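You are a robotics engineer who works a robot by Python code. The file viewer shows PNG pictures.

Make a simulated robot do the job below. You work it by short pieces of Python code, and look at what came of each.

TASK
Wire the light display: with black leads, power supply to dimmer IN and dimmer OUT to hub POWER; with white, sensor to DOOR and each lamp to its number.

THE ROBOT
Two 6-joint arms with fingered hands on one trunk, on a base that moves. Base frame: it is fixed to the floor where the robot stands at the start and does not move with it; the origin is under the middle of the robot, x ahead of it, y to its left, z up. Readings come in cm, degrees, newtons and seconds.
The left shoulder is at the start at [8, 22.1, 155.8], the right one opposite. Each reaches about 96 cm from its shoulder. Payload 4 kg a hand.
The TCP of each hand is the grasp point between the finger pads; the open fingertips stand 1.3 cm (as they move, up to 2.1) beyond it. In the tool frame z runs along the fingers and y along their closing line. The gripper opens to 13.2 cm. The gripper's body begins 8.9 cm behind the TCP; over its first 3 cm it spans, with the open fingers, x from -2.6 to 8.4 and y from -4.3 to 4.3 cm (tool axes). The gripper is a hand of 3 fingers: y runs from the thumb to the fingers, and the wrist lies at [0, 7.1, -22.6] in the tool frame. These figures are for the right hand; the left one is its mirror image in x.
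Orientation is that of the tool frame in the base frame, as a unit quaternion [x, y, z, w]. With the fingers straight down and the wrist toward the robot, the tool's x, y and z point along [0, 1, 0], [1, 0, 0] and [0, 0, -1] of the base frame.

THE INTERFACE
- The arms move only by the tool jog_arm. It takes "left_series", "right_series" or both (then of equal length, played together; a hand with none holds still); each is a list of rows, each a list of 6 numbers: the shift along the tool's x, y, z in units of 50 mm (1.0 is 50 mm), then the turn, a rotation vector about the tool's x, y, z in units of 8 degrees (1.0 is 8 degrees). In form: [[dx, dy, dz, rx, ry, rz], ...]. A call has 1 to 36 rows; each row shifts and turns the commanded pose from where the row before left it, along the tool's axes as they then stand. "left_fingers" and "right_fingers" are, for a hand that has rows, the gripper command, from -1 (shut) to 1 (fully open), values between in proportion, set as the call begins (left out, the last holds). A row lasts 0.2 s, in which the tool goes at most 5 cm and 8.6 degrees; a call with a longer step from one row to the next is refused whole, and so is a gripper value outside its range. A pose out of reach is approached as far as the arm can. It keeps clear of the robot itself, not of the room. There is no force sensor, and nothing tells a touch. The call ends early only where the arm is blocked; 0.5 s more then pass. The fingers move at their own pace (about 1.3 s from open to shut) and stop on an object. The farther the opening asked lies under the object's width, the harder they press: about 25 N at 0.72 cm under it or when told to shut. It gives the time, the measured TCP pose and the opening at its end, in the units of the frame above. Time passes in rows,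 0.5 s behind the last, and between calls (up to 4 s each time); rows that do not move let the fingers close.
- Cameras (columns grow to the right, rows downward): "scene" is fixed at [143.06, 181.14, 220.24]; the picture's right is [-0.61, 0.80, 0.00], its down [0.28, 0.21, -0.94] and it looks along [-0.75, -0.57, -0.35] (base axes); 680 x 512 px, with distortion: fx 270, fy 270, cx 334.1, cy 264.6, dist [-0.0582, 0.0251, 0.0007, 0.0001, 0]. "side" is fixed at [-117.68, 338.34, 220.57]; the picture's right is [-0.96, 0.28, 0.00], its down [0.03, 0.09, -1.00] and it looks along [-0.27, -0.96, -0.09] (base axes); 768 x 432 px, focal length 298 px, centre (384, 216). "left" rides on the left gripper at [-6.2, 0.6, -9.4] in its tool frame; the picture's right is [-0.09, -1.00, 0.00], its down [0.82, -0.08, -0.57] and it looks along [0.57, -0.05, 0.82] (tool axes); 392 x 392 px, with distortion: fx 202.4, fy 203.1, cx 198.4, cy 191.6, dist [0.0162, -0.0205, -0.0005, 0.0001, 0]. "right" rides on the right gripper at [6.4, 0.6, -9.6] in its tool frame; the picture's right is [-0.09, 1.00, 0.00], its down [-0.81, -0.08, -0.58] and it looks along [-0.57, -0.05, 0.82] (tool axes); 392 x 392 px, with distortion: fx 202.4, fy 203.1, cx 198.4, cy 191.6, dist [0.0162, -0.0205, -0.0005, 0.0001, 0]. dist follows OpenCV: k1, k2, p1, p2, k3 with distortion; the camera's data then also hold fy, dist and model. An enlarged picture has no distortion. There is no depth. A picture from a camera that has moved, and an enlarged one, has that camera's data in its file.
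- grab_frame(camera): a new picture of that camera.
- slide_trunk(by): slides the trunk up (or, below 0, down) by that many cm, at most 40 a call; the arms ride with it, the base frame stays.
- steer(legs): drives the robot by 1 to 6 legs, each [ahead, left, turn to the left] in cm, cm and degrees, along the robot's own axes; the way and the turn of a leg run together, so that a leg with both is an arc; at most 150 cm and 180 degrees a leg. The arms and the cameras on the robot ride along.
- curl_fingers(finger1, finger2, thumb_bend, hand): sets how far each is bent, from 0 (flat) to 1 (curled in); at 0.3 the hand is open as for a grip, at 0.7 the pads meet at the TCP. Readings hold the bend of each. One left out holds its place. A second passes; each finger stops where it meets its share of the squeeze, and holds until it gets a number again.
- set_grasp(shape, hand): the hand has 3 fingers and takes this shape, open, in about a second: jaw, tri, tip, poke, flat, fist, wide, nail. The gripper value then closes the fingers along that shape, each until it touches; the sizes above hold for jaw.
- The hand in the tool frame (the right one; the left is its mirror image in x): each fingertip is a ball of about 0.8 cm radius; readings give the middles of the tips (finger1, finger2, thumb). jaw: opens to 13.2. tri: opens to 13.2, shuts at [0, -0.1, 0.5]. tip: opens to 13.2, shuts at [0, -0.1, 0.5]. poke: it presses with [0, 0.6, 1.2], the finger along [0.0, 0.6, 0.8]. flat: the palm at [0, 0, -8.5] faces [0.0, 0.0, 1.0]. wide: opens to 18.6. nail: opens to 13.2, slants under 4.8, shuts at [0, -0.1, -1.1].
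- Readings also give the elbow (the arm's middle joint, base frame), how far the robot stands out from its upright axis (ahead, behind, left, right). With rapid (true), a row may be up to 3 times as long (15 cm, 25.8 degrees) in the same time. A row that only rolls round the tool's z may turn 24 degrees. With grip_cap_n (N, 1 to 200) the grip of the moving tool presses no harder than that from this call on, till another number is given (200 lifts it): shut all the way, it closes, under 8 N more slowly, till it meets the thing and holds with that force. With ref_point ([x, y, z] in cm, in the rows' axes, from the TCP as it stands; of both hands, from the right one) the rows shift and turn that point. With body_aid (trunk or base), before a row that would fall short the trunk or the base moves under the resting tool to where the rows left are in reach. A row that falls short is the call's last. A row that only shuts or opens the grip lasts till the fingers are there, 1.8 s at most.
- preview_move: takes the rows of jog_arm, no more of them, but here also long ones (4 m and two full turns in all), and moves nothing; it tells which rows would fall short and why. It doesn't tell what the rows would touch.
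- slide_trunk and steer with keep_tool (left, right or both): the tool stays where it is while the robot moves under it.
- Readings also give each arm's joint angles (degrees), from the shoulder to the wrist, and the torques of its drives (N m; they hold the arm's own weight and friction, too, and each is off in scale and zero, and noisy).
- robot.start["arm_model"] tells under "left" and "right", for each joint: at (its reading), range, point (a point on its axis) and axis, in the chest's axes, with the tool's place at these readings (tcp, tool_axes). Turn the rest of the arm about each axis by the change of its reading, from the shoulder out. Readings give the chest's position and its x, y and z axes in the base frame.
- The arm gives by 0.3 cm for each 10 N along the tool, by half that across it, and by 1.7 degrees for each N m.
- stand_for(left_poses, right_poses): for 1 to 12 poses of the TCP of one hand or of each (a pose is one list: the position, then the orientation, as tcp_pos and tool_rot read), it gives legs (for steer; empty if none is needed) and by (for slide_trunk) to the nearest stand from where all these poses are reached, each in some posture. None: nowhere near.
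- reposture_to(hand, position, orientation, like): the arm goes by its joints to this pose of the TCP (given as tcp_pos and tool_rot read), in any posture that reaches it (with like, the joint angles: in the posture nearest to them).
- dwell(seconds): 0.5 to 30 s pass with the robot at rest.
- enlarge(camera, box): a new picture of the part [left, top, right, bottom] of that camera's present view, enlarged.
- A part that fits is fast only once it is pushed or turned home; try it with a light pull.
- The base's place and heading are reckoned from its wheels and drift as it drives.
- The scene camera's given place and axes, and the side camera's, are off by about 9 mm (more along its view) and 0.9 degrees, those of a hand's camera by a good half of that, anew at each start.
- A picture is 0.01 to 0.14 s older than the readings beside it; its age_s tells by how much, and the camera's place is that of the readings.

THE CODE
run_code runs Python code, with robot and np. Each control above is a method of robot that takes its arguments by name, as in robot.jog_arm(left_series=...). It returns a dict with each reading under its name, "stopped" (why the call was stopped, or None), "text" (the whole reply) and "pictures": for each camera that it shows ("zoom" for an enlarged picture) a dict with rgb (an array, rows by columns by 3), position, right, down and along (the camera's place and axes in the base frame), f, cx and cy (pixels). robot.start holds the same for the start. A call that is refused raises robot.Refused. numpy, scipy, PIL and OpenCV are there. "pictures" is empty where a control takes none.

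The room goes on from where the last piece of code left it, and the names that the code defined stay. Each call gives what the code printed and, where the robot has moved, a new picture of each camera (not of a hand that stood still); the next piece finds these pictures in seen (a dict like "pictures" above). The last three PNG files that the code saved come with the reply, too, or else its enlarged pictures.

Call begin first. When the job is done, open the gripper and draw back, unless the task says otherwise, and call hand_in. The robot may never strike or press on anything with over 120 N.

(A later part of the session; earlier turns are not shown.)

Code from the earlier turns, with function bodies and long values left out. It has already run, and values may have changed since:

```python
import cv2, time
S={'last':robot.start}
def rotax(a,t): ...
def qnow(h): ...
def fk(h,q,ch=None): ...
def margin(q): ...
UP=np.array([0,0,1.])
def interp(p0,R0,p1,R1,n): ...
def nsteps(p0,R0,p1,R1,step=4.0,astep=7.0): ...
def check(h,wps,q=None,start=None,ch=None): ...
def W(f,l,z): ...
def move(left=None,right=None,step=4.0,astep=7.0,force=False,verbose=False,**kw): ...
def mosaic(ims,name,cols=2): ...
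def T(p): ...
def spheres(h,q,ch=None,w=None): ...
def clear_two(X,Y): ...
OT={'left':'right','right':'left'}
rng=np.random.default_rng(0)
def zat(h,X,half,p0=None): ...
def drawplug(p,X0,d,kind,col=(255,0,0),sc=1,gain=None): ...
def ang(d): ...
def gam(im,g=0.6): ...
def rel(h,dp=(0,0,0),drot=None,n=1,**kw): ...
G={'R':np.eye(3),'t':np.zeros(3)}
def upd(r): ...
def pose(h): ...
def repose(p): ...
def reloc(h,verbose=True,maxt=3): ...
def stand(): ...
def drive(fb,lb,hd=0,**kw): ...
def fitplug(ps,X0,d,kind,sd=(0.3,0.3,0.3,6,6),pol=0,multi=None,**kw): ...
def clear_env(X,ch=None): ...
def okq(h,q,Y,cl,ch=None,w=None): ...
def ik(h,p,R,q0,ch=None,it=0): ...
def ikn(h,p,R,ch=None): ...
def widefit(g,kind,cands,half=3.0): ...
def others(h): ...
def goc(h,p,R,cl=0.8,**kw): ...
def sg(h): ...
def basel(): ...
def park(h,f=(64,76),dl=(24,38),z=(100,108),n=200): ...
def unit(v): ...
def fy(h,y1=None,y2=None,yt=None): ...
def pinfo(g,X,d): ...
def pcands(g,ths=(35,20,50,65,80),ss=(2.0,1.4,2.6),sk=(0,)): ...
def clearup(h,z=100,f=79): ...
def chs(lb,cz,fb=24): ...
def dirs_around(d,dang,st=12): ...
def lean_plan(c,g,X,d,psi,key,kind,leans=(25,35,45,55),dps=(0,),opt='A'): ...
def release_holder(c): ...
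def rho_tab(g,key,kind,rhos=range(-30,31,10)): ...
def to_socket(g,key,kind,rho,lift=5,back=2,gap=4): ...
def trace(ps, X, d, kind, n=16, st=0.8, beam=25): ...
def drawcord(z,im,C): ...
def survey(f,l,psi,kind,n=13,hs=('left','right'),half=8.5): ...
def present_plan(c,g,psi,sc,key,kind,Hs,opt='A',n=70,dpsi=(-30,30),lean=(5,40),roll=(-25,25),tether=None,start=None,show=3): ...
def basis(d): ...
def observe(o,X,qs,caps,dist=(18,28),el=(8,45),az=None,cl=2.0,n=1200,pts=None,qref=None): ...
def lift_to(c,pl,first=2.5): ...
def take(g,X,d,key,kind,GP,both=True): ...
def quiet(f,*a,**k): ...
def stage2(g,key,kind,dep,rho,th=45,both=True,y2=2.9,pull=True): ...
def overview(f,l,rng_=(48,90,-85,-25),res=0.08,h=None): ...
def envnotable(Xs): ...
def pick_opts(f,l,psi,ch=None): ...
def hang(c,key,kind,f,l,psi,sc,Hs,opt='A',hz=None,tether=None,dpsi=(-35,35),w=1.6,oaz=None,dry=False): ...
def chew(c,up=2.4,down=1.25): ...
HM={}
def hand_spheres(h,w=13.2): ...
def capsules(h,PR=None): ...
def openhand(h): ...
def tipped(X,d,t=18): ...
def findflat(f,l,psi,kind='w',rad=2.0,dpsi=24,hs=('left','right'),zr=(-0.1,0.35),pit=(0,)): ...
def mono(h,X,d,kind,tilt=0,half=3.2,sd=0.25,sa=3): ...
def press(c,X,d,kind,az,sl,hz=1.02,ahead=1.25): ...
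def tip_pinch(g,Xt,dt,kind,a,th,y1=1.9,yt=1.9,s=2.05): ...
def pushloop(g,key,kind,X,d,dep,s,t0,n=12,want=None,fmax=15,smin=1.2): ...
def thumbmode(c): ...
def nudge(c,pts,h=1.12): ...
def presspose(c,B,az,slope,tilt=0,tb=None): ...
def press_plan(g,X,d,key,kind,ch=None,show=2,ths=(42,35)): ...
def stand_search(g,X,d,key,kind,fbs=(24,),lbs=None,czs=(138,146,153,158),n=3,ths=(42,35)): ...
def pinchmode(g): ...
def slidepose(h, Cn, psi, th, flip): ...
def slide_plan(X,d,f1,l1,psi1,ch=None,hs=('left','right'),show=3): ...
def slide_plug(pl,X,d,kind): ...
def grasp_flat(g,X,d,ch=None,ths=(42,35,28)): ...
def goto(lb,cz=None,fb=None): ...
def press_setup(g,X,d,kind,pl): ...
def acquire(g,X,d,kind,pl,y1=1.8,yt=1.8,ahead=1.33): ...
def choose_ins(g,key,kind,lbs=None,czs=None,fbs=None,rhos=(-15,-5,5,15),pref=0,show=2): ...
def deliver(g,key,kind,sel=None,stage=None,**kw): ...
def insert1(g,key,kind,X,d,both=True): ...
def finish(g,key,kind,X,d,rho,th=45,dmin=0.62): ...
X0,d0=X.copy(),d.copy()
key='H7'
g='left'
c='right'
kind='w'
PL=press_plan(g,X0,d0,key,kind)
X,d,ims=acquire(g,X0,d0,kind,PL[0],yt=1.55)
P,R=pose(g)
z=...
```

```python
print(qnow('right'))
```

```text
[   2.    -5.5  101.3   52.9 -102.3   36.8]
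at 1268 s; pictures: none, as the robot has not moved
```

```python
def parkq(h,avoid=None,f=(54,76),dl=(20,40),z=(102,118),n=3000,cl=3.0,sd=28):
    Y=others(h) if avoid is None else np.vstack([others(h),avoid]); q0=qnow(h); out=[]
    for k in range(n):
        q=q0+rng.normal(0,sd,6)
        if margin(q)<8 or q[4]>-20 or q[2]<15: continue
        p,R=fk(h,q)[:2]; t=T(p)
        if not (f[0]<t[0]<f[1] and dl[0]<sg(h)*(t[1]-basel())<dl[1] and z[0]<t[2]<z[1]): continue
        if okq(h,q,Y,cl,None,13.2) and clear_two(spheres(h,q,None,13.2),Y)>cl: out.append((np.abs(q-q0).max(),p,R))
    for _,p,R in sorted(out,key=lambda x:x[0])[:6]:
        try: return goc(h,p,R,1.0)
        except RuntimeError as e: print(e)
    raise RuntimeError('no parkq')
def pathsph(g,wps):
    P0,R0=pose(g); q=qnow(g); out=[]
    for p,R_ in wps:
        for a_,b_ in interp(P0,R0,p,R_,nsteps(P0,R0,p,R_,4,10)):
            q,e=ik(g,a_,b_,q); out.append(spheres(g,q))
        P0,R0=p,R_
    return out
def pathok(g,wps):
    Y=others(g); return min(min(clear_env(Xs),clear_two(Xs,Y)) for Xs in pathsph(g,wps))
P,R=pose(g)
wps=[(W(76,-26,91),R),(W(70,-36,91),R),(W(66,-43,91),R),(W(64,-48,91),R)]
parkq(c,np.vstack(pathsph(g,wps)),n=8000)
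print(pathok(g,wps),T(pose(c)[0]))
if pathok(g,wps)>0.8: move(**{g:wps[:3]},step=2.0)
z=robot.enlarge(camera='scene',box=[145,290,235,380])['pictures']['zoom']
mosaic([z['rgb']],'a.png'); print(T(pose(g)[0]),T(pose(c)[0]))
```

```text
2.9788355701924107 [ 75.34 -61.85 115.69]
[ 66.05 -42.93  90.89] [ 75.33 -61.88 115.67]
at 1275 s; pictures: scene, right, left, side, a.png
```

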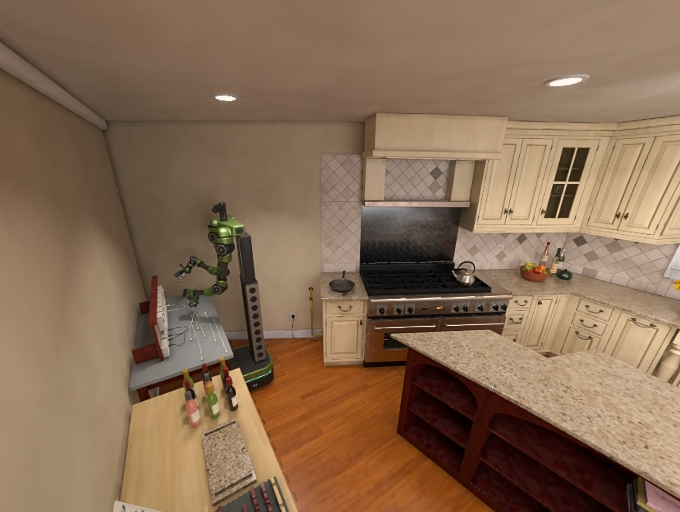

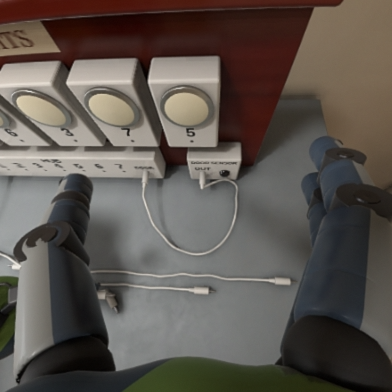

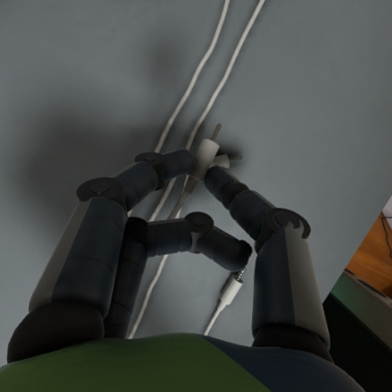

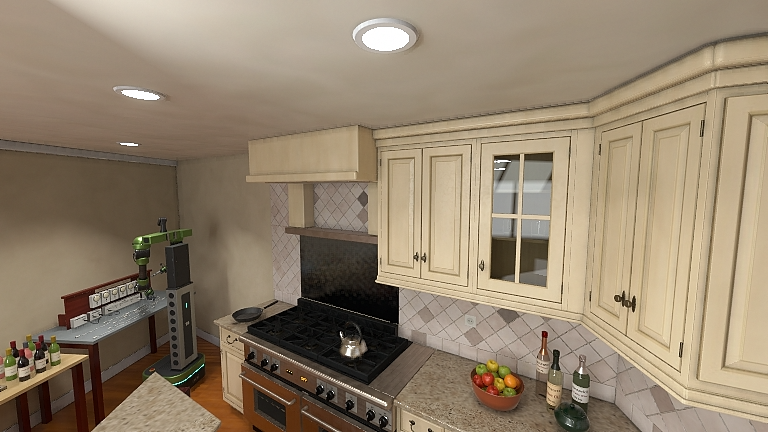

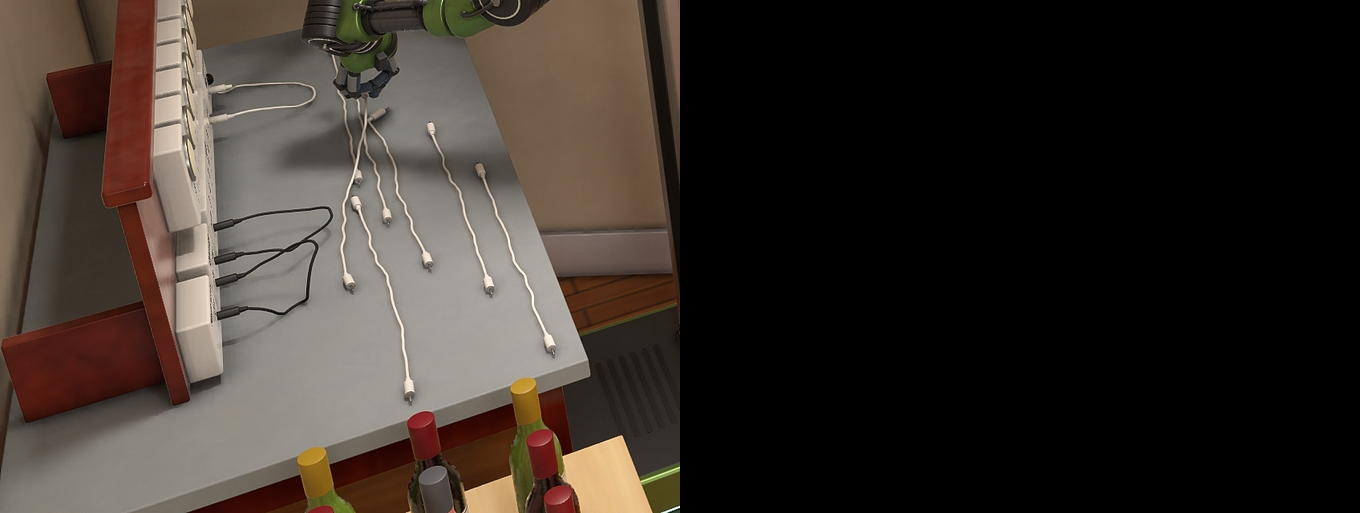

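```python
def sceneview(box=(145,290,235,380)):
    return robot.enlarge(camera='scene',box=list(box))['pictures']['zoom']['rgb']
P,R=pose(g)
wps=[(W(73,-42,95),R)]
print(pathok(g,wps))
move(**{g:wps},step=2.0)
P,Rc=pose(c); print(T(P))
parkq(c,pathsph(g,[(W(74,-47,100),R)])[-1],f=(54,74),dl=(20,38),z=(108,125),n=8000)
print(T(pose(c)[0]), T(spheres(c,qnow(c))[:,:3]).min(0))
mosaic([sceneview()],'a.png')
```

```text
4.577308720711626
[ 75.37 -61.89 115.66]
[ 73.06 -59.62 123.59] [ 32.95 -72.71 118.42]
at 1279 s; pictures: scene, right, left, side, a.png
```

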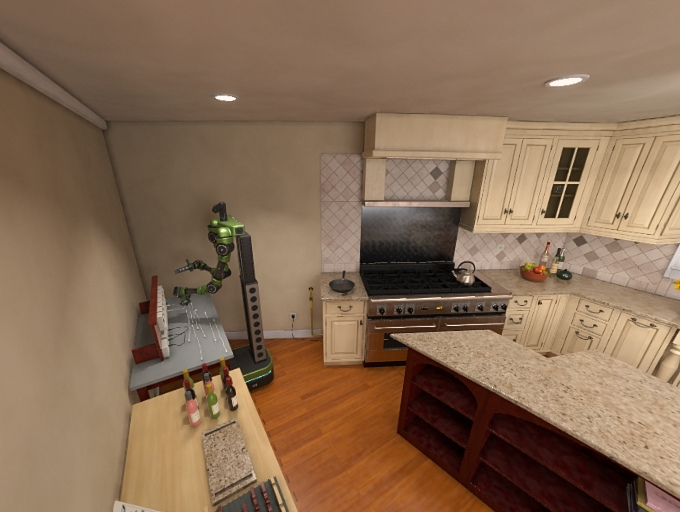

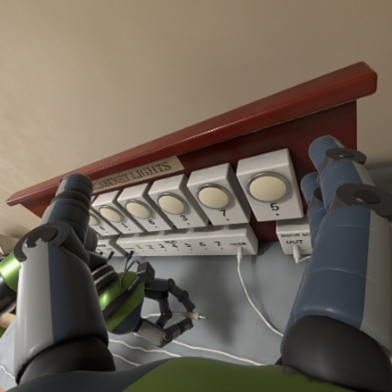

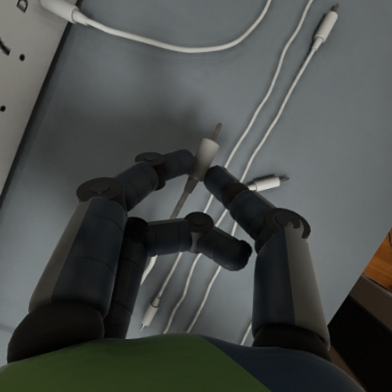

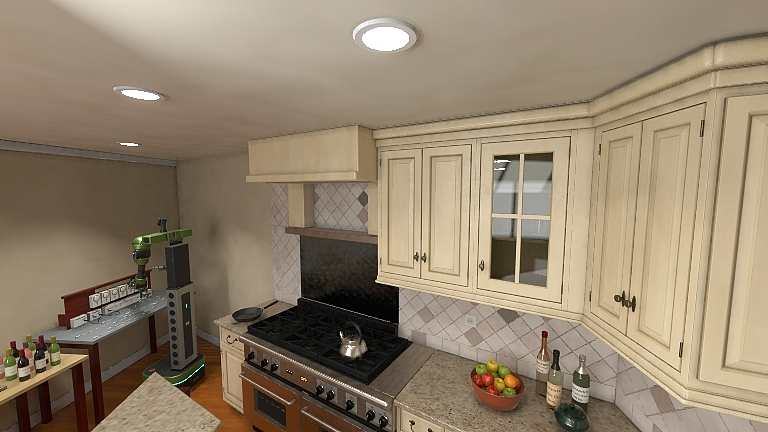

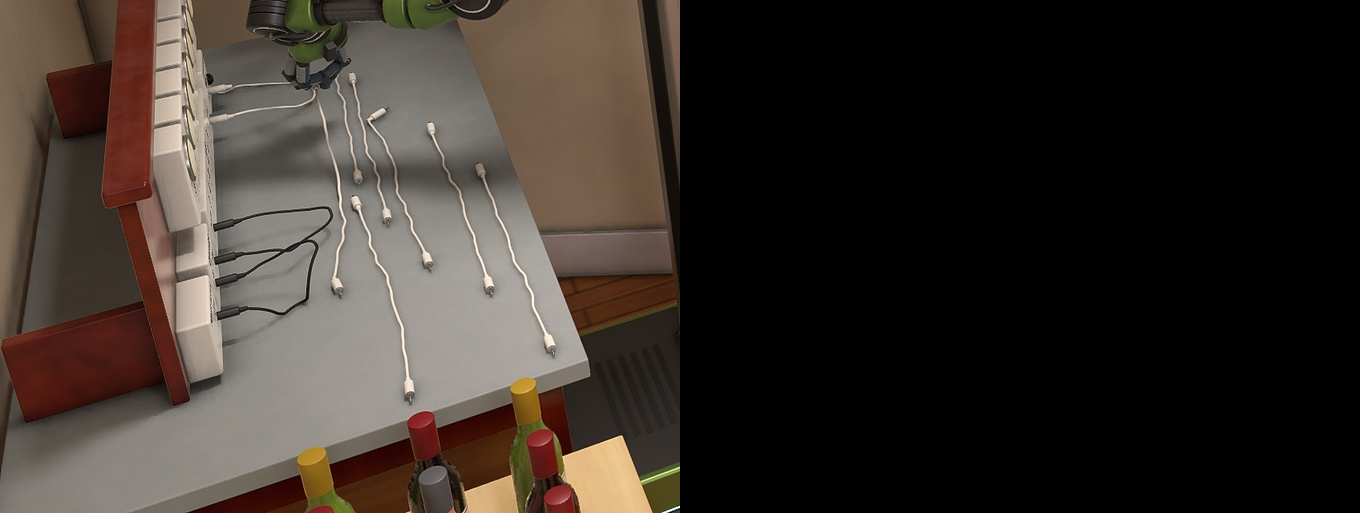

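```python
sc=seen['scene']
def gp_(p,u,v,z):
    K=np.array([[p['f'],0,p['cx']],[0,p.get('fy',p['f']),p['cy']],[0,0,1.]]); dist=np.array(p.get('dist',[0]*5),float)
    xy=cv2.undistortPoints(np.array([[[u,v]]],float),K,dist)[0,0]; r=xy[0]*np.array(p['right'])+xy[1]*np.array(p['down'])+np.array(p['along']); o=np.array(p['position'],float)
    return o+r*(z-o[2])/r[2]
for u,v in ((290,338),(236,340),(318,337)):
    print(T(gp_(sc,u,v,0)))
print(G)
```

```text
[-41.43 -71.67   0.  ]
[  22.84 -104.79    0.  ]
[-74.98 -54.02  -0.  ]
{'R': array([[ 1., -0.,  0.],
       [ 0.,  1.,  0.],
       [ 0.,  0.,  1.]]), 't': array([0.  , 0.18, 0.  ])}
at 1279 s; pictures: none, as the robot has not moved
```

```python
def wallclear(dl=0):
    out=[]
    for h in ('left','right'):
        Xs=spheres(h,qnow(h)); t=T(Xs[:,:3]); out.append((((t[:,1]+dl)-(-104.8-0.515*(t[:,0]-22.8)))*0.889-Xs[:,3]).min())
    return min(out)
print(wallclear(-22))
drive(27,-46,0)
print(reloc('right',verbose=False) or reloc('left',verbose=False), stand(), T(pose(g)[0]))
mosaic([sceneview()],'a.png')
```

```text
17.196946924319484
stand (array([ 27.13, -45.88, 155.85]), np.float64(-0.8606459982440904))
True (array([ 27.1 , -45.9 , 155.85]), np.float64(-0.8036367182364335)) [ 72.94 -62.95  95.1 ]
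at 1281 s; pictures: scene, right, left, side, a.png
```

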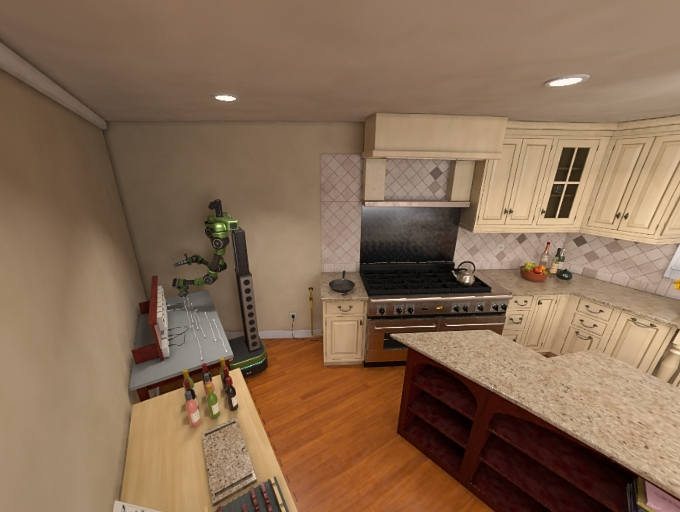

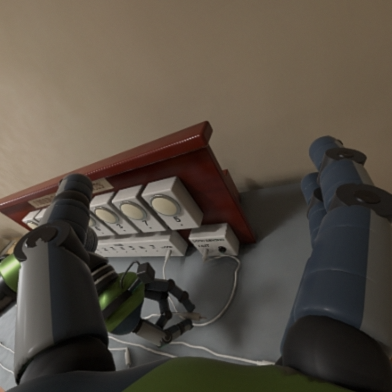

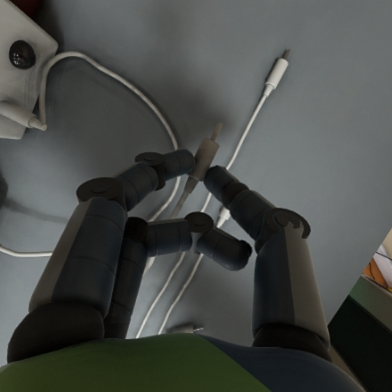

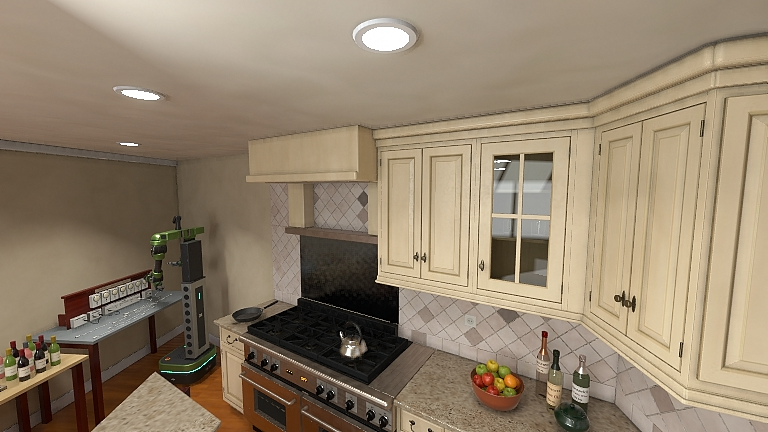

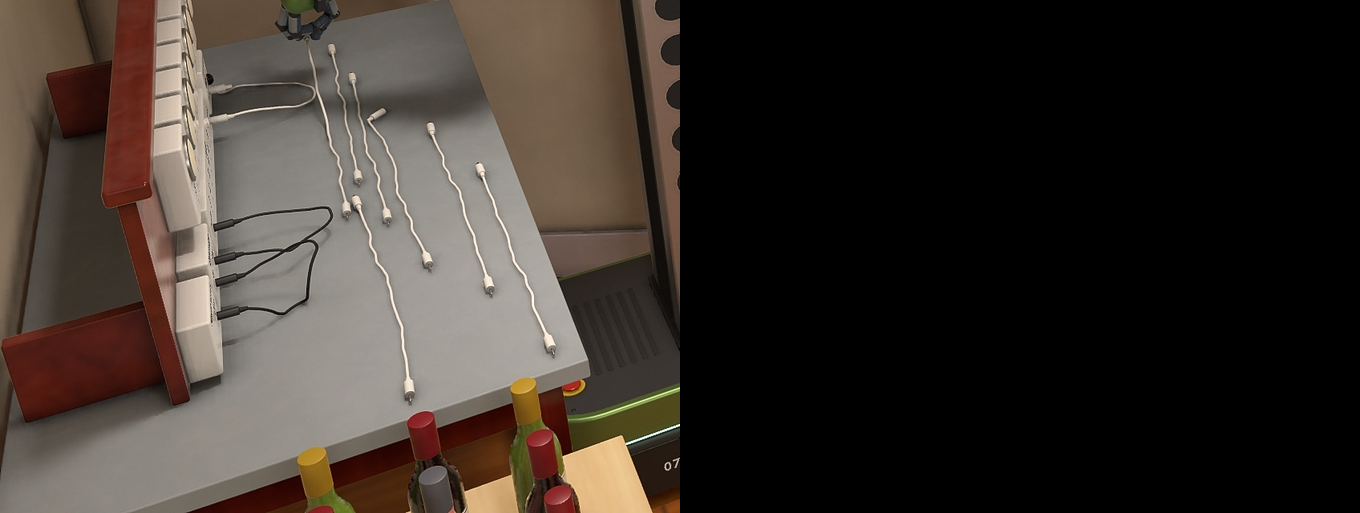

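```python
P,R=pose(g)
for tg in (W(78,-69,106),W(77,-68,104),W(77,-67,102)):
    wps=[(tg,R)]; q=ikn(g,tg,R); print(None if q is None else q.round(0), pathok(g,wps) if q is not None else None)
tg=W(78,-69,104)
if ikn(g,tg,R) is not None and pathok(g,[(tg,R)])>1.0: move(**{g:[(tg,R)]},step=1.5)
mosaic([sceneview()],'a.png')
```

```text
[-35.  30.  67.  48. -98.  56.] 5.645938855720246
[-35.  28.  68.  48. -97.  54.] 6.1562665925332976
[-34.  27.  66.  47. -96.  52.] 5.911903432278222
at 1284 s; pictures: scene, left, side, a.png
```

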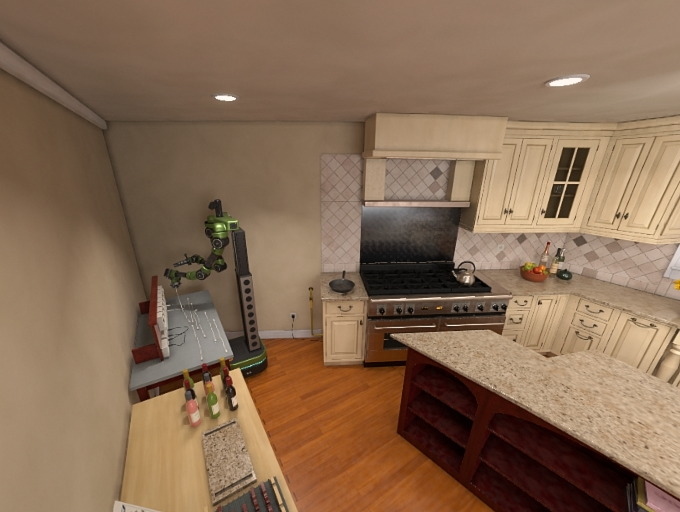

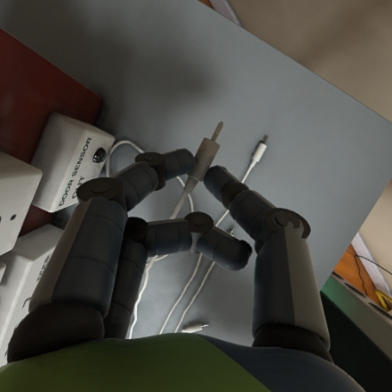

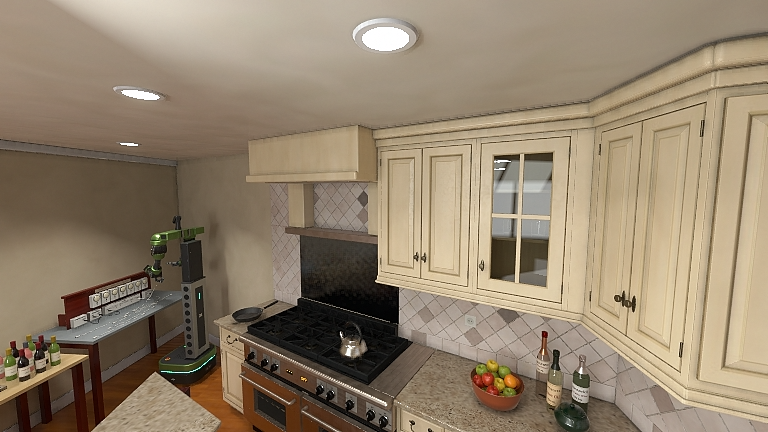

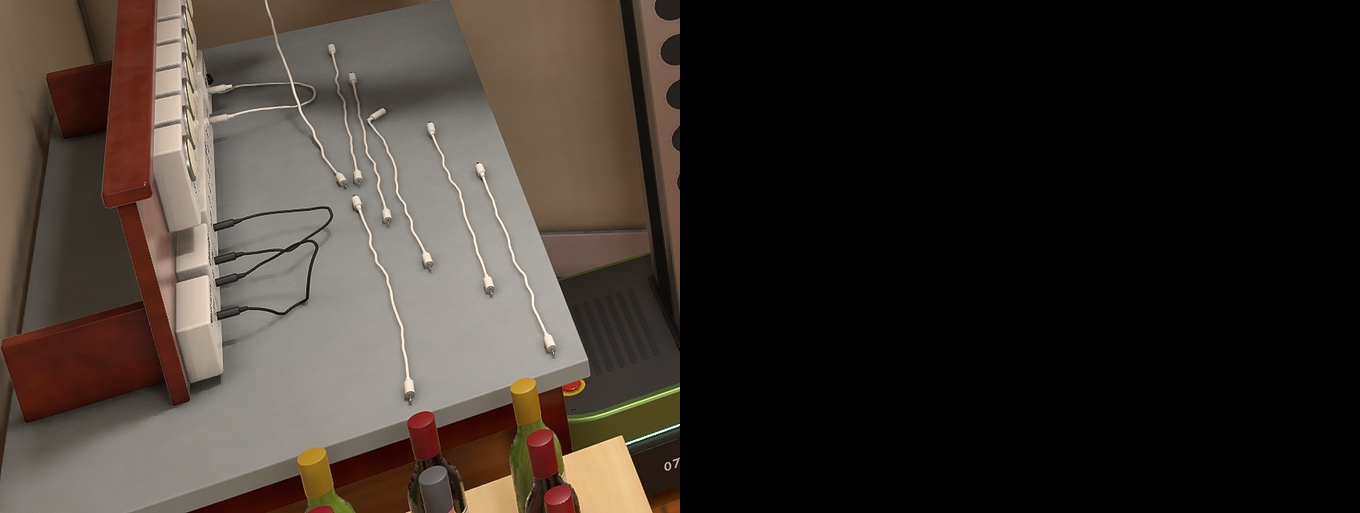

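```python
P,R=pose(g); best=None
for tg in (W(81,-74,109),W(81,-73,108),W(80,-72,108),W(80,-72,106)):
    q=ikn(g,tg,R); w=pathok(g,[(tg,R)]) if q is not None else None; print(None if q is None else q.round(0), w)
    if best is None and q is not None and margin(q)>5 and w>1.5: best=tg
if best is not None: move(**{g:[(best,R)]},step=1.5)
mosaic([sceneview()],'a.png')
```

```text
[-37.  41.  54.  48. -95.  55.] 4.917039342617926
[-36.  39.  55.  47. -95.  54.] 4.827382994055327
[-36.  36.  60.  48. -96.  56.] 5.293459029791064
[-36.  37.  57.  47. -94.  53.] 4.414707001279368
at 1286 s; pictures: scene, left, side, a.png
```

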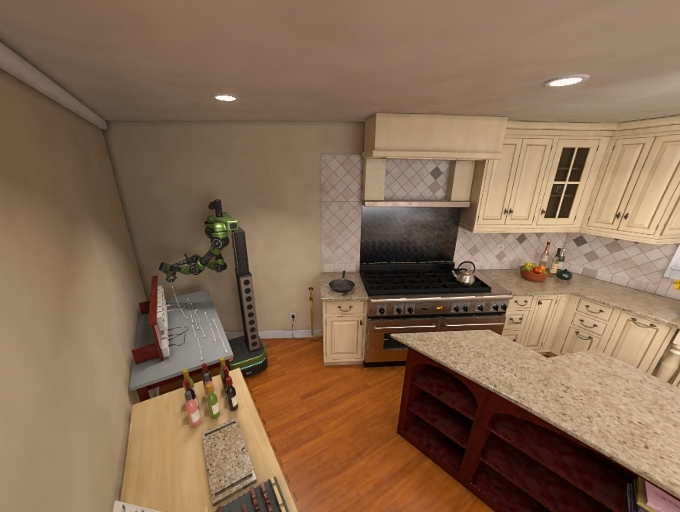

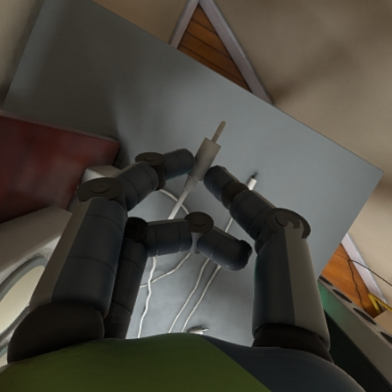

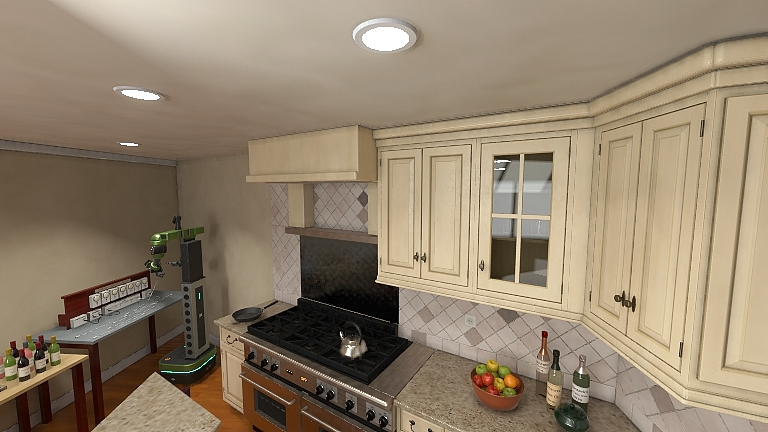

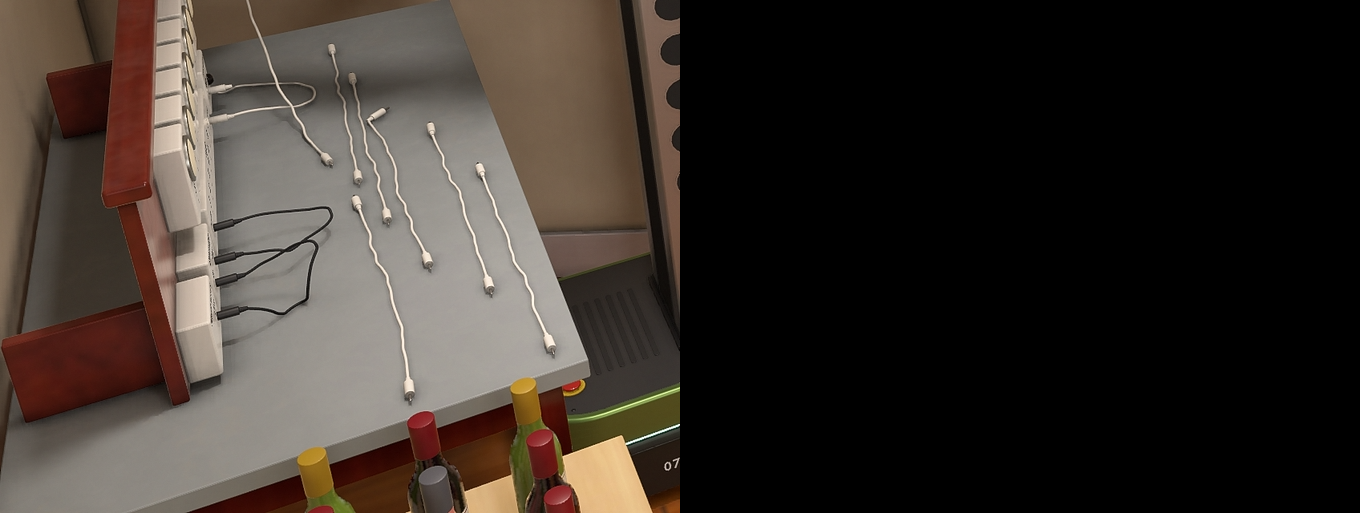

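```python
CI=choose_ins(g,key,kind,rhos=(-25,-15,-5,5,15),pref=-10,show=4)
P,R=pose(g)
wps=[(W(74,-69,102),R),(W(67,-64,97),rotax(UP,np.radians(15))@R),(W(66,-55,96),rotax(UP,np.radians(35))@R)]
print(pathok(g,wps),check(g,wps))
move(**{g:wps},step=2.0,astep=5)
mosaic([sceneview()],'a.png')
```

```text
ins fb 27 lb -46 cz 138 rho -5 [-26.  -2. 106.   9. -38. 124.] plugs 1.1 env 3.8
ins fb 27 lb -46 cz 133 rho 5 [-22.  -3. 113.  19. -41. 124.] plugs 1.4 env 4.0
ins fb 27 lb -46 cz 133 rho -5 [-26.  -1. 112.   8. -46. 126.] plugs 1.1 env 3.8
ins fb 27 lb -46 cz 138 rho -15 [-30.  -0. 104.  -2. -43. 127.] plugs 0.4 env 3.7
2.7294700167224004 {'margin': 19.9, 'jump': np.float64(6.9), 'err': 0, 'q5': np.float64(69.2), 'q': array([-35.9,  -8.3, 101.1,  41.8, -69.2,  77.8])}
at 1290 s; pictures: scene, left, side, a.png
```

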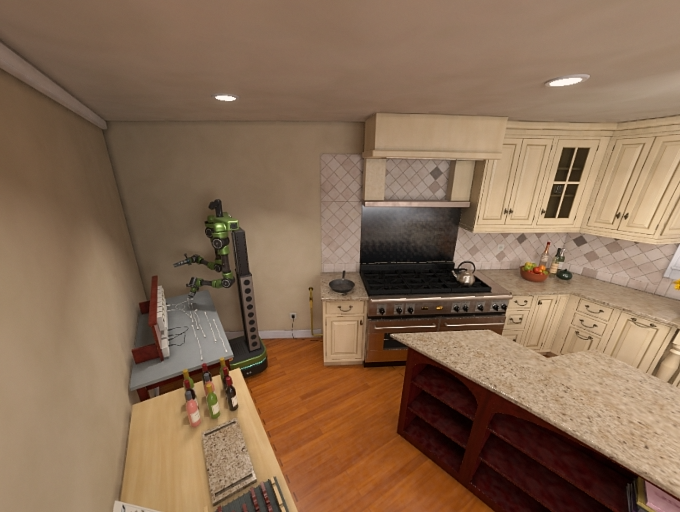

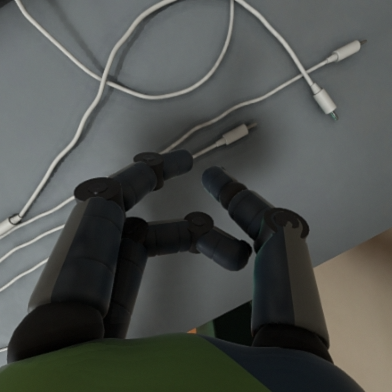

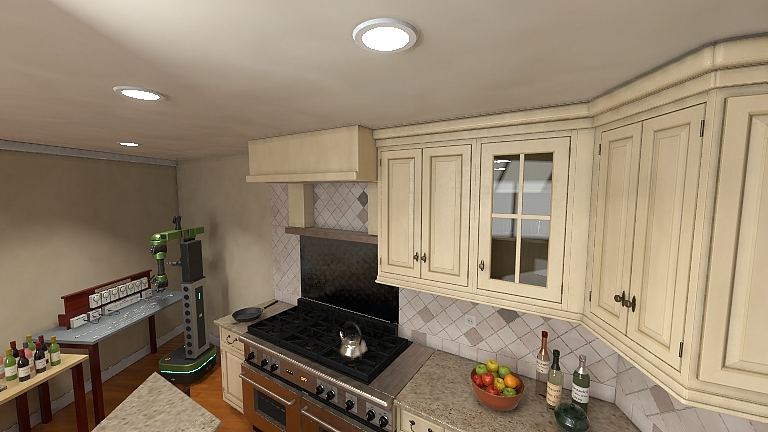

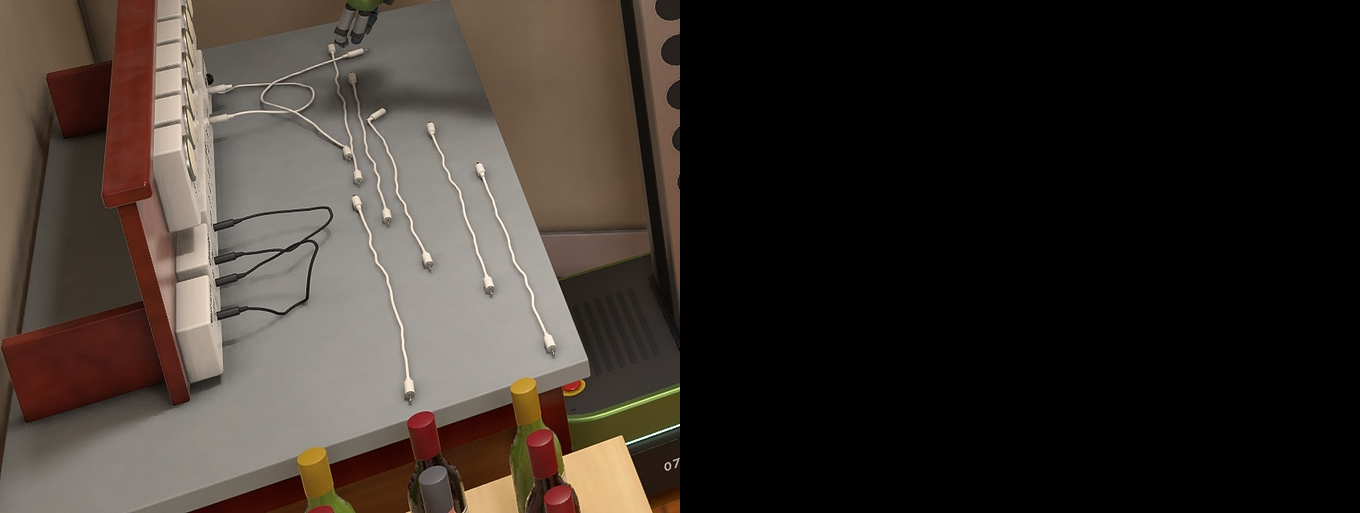

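```python
print(np.array(S['last']['left_fingertips']))
clearup(g,102,70); openhand(g)
im2=overview(68,-58,(48,90,-90,-15),0.06,h='right')
mosaic([im2],'a.png')
```

```text
[[-1.23  0.8   0.52]
 [ 1.23 -2.18 -4.34]
 [-0.03 -1.48  0.58]]
at 1295 s; pictures: scene, right, left, side
```

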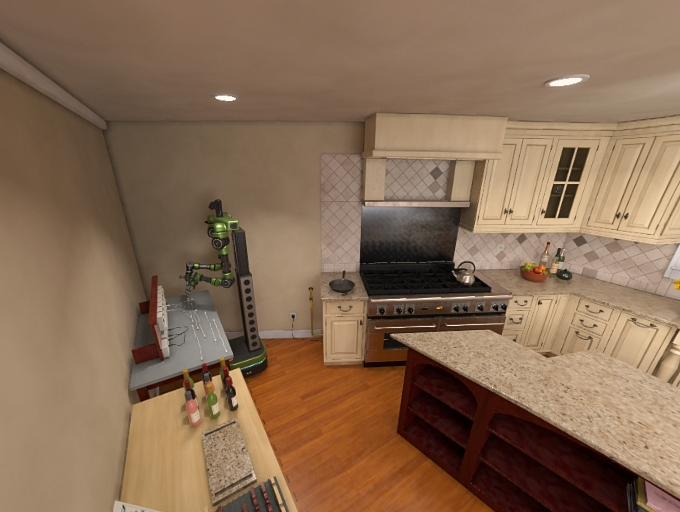

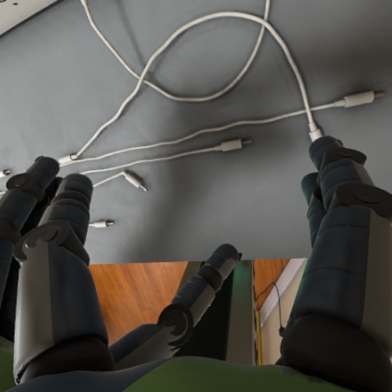

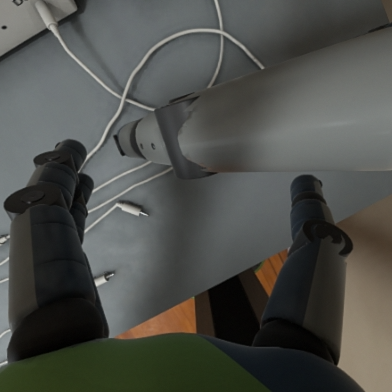

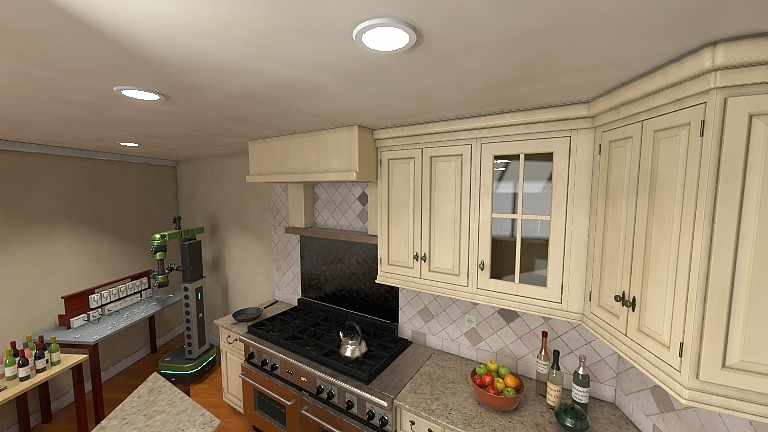

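```python
print(T(pose('left')[0]),T(pose('right')[0]))
P,R=pose('right'); 
parkq('right',f=(56,76),dl=(22,38),z=(104,122),n=8000)
def ftp(h,tag=''): print(tag,np.array(S['last'][h+'_fingertips']).round(2).tolist(),np.round(S['last'][h+'_bend'],3))
h='left'; pinchmode(h); ftp(h,'pm')
fy(h,1.8,None,1.55); ftp(h,'1.8/1.55')
fy(h,1.42,None,1.42); ftp(h,'1.42')
fy(h,0.72,None,0.78); ftp(h,'shut')
upd(robot.dwell(seconds=2)); ftp(h,'dwell')
z=robot.grab_frame(camera='left')['pictures']['left']['rgb']; mosaic([z],'a.png')
```

```text
[ 66.03 -54.87 102.09] [ 68.33 -60.89 102.88]
pm [[-1.22, 2.3, 0.64], [1.14, -0.28, 0.08], [-0.05, -2.51, 0.74]] [0.61 0.75 0.64]
1.8/1.55 [[-1.21, 1.86, 0.53], [1.15, -1.11, -0.37], [0.0, -1.78, 0.53]] [0.64 0.79 0.66]
1.42 [[-1.17, 1.48, 0.53], [1.16, -1.14, -0.54], [0.0, -1.78, 0.53]] [0.66 0.8  0.66]
shut [[-1.24, 0.84, 0.37], [1.26, -0.98, -0.37], [-0.02, -1.52, 0.55]] [0.7  0.79 0.69]
dwell [[-1.24, 0.84, 0.37], [1.26, -0.98, -0.37], [0.06, -1.39, 0.6]] [0.7  0.79 0.69]
at 1306 s; pictures: scene, right, left, side, a.png
```

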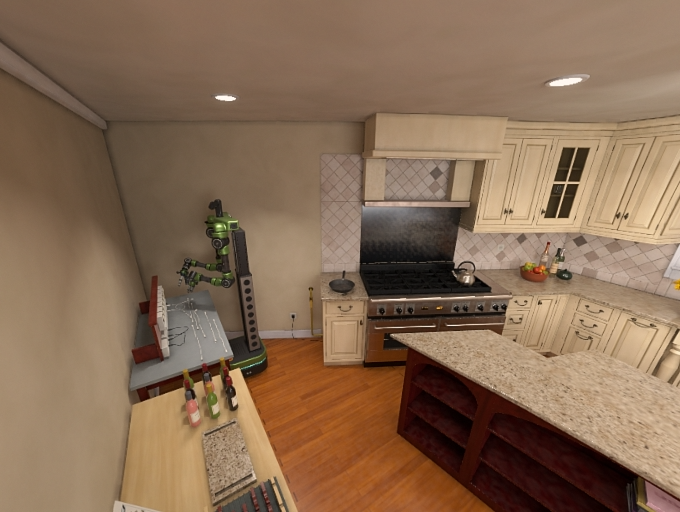

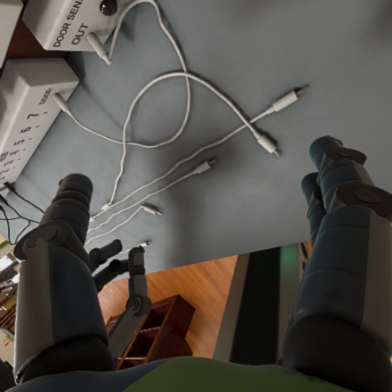

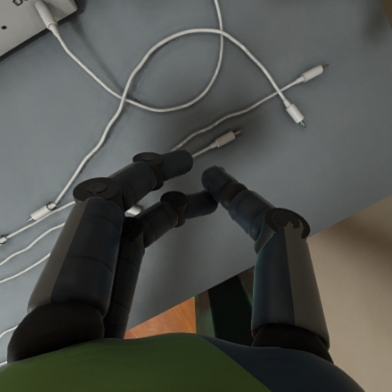

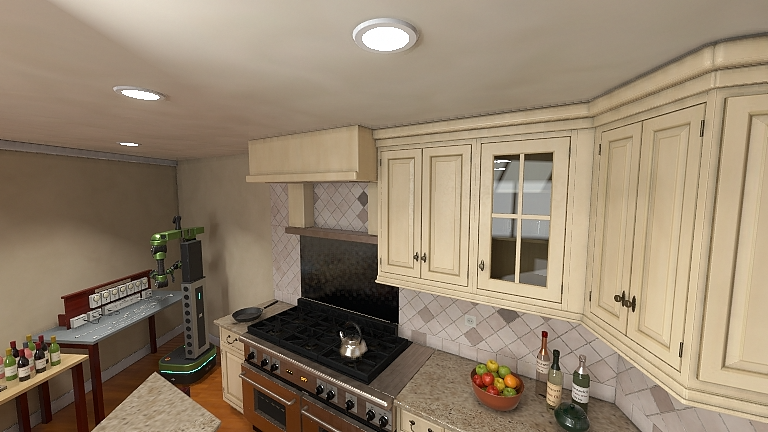

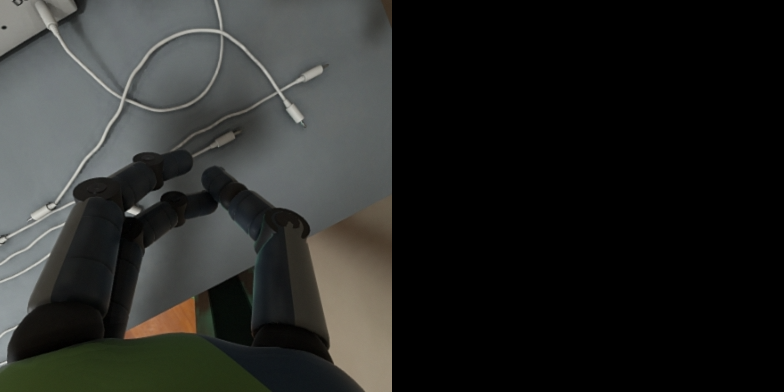

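```python
h='left'
for b2 in (1.0,0.95,0.9):
    upd(robot.curl_fingers(hand=h,finger1=0.5,thumb_bend=0.35)); upd(robot.curl_fingers(hand=h,finger2=b2)); ftp(h,'curled %.2f'%b2)
    fy(h,1.8,None,1.55); ftp(h,'1.8/1.55')
    fy(h,1.42,None,1.42); ftp(h,'1.42')
    fy(h,0.72,None,0.78); ftp(h,'shut')
    upd(robot.dwell(seconds=1)); ftp(h,'dwell')
z=robot.grab_frame(camera='left')['pictures']['left']['rgb']; mosaic([z],'a.png')
```

```text
curled 1.00 [[-1.21, 3.96, 0.62], [1.21, -2.17, -2.13], [0.02, -6.65, 0.47]] [0.51 0.89 0.35]
1.8/1.55 [[-1.14, 2.36, 0.61], [1.17, -2.14, -3.13], [-0.06, -2.99, 0.59]] [0.6  0.93 0.6 ]
1.42 [[-1.2, 1.53, 0.59], [1.24, -2.24, -4.07], [0.01, -1.5, 0.41]] [0.66 0.98 0.67]
shut [[-1.22, 0.76, 0.58], [1.22, -2.18, -4.39], [-0.01, -0.89, 0.41]] [0.7 1.  0.7]
dwell [[-1.22, 0.76, 0.58], [1.22, -2.18, -4.39], [-0.01, -0.89, 0.41]] [0.7 1.  0.7]
curled 0.95 [[-1.19, 3.74, 0.59], [1.22, -2.14, -3.48], [-0.06, -6.58, 0.43]] [0.53 0.95 0.35]
1.8/1.55 [[-1.26, 2.23, 0.6], [1.22, -2.14, -3.48], [0.04, -2.92, 0.61]] [0.61 0.95 0.6 ]
1.42 [[-1.19, 1.46, 0.55], [1.22, -2.14, -3.48], [0.03, -1.61, 0.41]] [0.66 0.95 0.65]
shut [[-1.22, 0.84, 0.4], [1.2, -1.98, -3.5], [-0.05, -1.04, 0.39]] [0.7  0.95 0.69]
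dwell [[-1.22, 0.84, 0.4], [1.2, -1.98, -3.5], [-0.05, -1.04, 0.39]] [0.7  0.95 0.7 ]
curled 0.90 [[-1.2, 3.71, 0.5], [1.15, -1.79, -2.61], [-0.04, -6.69, 0.4]] [0.52 0.9  0.35]
1.8/1.55 [[-1.15, 2.38, 0.66], [1.15, -1.79, -2.61], [0.07, -2.94, 0.55]] [0.6  0.9  0.59]
1.42 [[-1.22, 1.47, 0.61], [1.15, -1.79, -2.61], [-0.01, -1.66, 0.48]] [0.66 0.9  0.66]
shut [[-1.18, 0.92, 0.48], [1.24, -1.58, -2.53], [0.01, -1.31, 0.47]] [0.7  0.89 0.69]
dwell [[-1.18, 0.92, 0.48], [1.24, -1.58, -2.53], [0.01, -1.31, 0.47]] [0.7  0.89 0.69]
at 1329 s; pictures: scene, side, a.png
```

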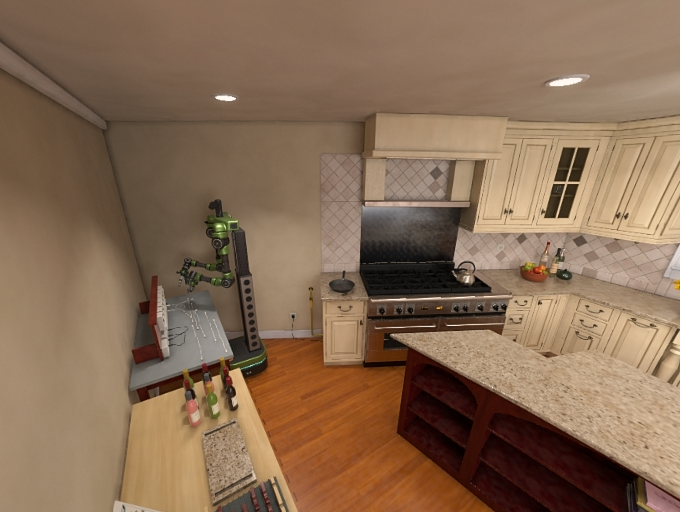

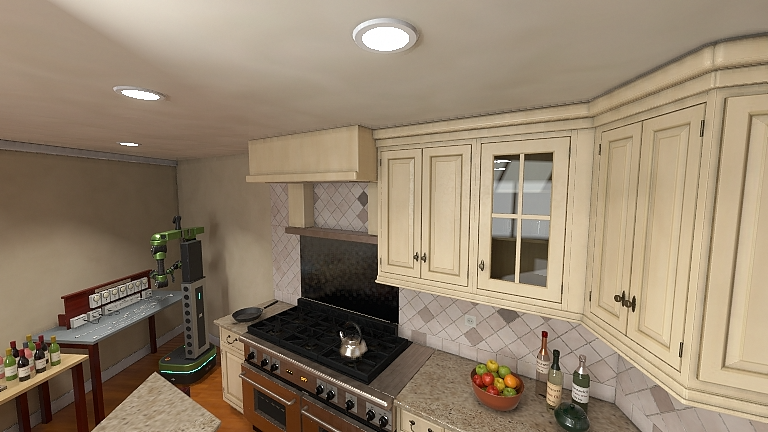

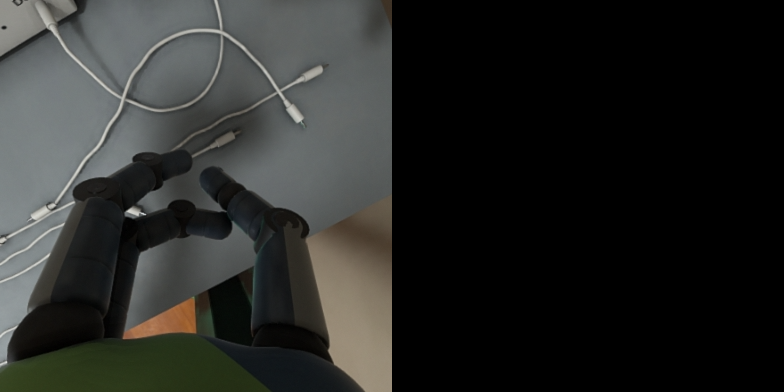

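```python
def pinchmode(g):
    if HM.get(g)=='pinchc' and S['last'][g+'_bend'][1]>0.97: return fy(g,2.0,None,2.0)
    if S['last'][g+'_shape']!='jaw' or S['last'][g+'_width']<12: openhand(g)
    for k in range(4):
        upd(robot.curl_fingers(hand=g,finger1=0.55,finger2=1.0,thumb_bend=0.45))
        if S['last'][g+'_bend'][1]>0.95: break
    fy(g,2.0,None,2.0); HM[g]='pinchc'
    if S['last'][g+'_bend'][1]<0.97: upd(robot.curl_fingers(hand=g,finger2=1.0))
def gapinfo(g,tag=''):
    ft=np.array(S['last'][g+'_fingertips']); gp=np.linalg.norm(ft[0]-ft[2]); print(tag,'y1 %.2f yt %.2f gap %.2f'%(ft[0,1],ft[2,1],gp)); return gp
def acquire(g,X,d,kind,pl,y1=1.8,yt=1.8,ahead=1.33):
    c=OT[g]; press_setup(g,X,d,kind,pl); Xg,dg,zg,s=mono(g,X,d,kind); ims=[drawplug(zg,Xg,dg,kind)]
    if s<0.45: mosaic(ims,'a.png'); raise RuntimeError('plug not seen')
    Xc,dc,zc=press(c,Xg,dg,kind,pl[3],pl[4],ahead=ahead)
    Xt,dt,z,s=mono(g,tipped(Xg,dg)[0]-0.2*dg,dg,kind,tilt=18); ims.append(drawplug(z,Xt,dt,kind))
    vs=[z,repose(zat(c,Xt-1.3*dt,3.2))]; X1,d1,s2=fitplug(vs,Xt,dt,kind,sd=(0.15,0.15,0.15,3,6)); print('tilt %.0f'%ang(d1)[1],'s %.2f'%s2); ims.append(drawplug(vs[1],X1,d1,kind))
    if ang(d1)[1]>-12 or s<0.5: mosaic([gam(i,0.8) for i in ims],'a.png'); raise RuntimeError('not tipped')
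    Xt,dt,z1,gap=tip_pinch(g,Xt,dt,kind,pl[2],pl[1],y1=y1,yt=yt); gapinfo(g,'shut')
    rel(c,2*UP+1.0*unit(dt*[1,1,0]),n=2); rel(g,1.5*UP,n=2); gapinfo(g,'lifted'); fy(g,0.66,None,0.72); gapinfo(g,'again')
    X,d,im2=widefit(g,kind,pcands(g,ths=(pl[1],pl[1]-12,pl[1]+12),ss=(2.05,1.6))); pinfo(g,X,d)
    P,R=pose(c); goc(c,P-4*R[:,2]+4*UP,R,0.5); gapinfo(g,'end'); return X,d,[gam(i,0.8) for i in ims[1:]+im2]
openhand('left'); parkq('left',f=(56,76),dl=(15,38),z=(102,116),n=8000)
im2=overview(70,-55,(48,90,-88,-18),0.08,h='right')
mosaic([im2],'a.png')
```

```text
at 1335 s; pictures: scene, right, left, side, a.png
```

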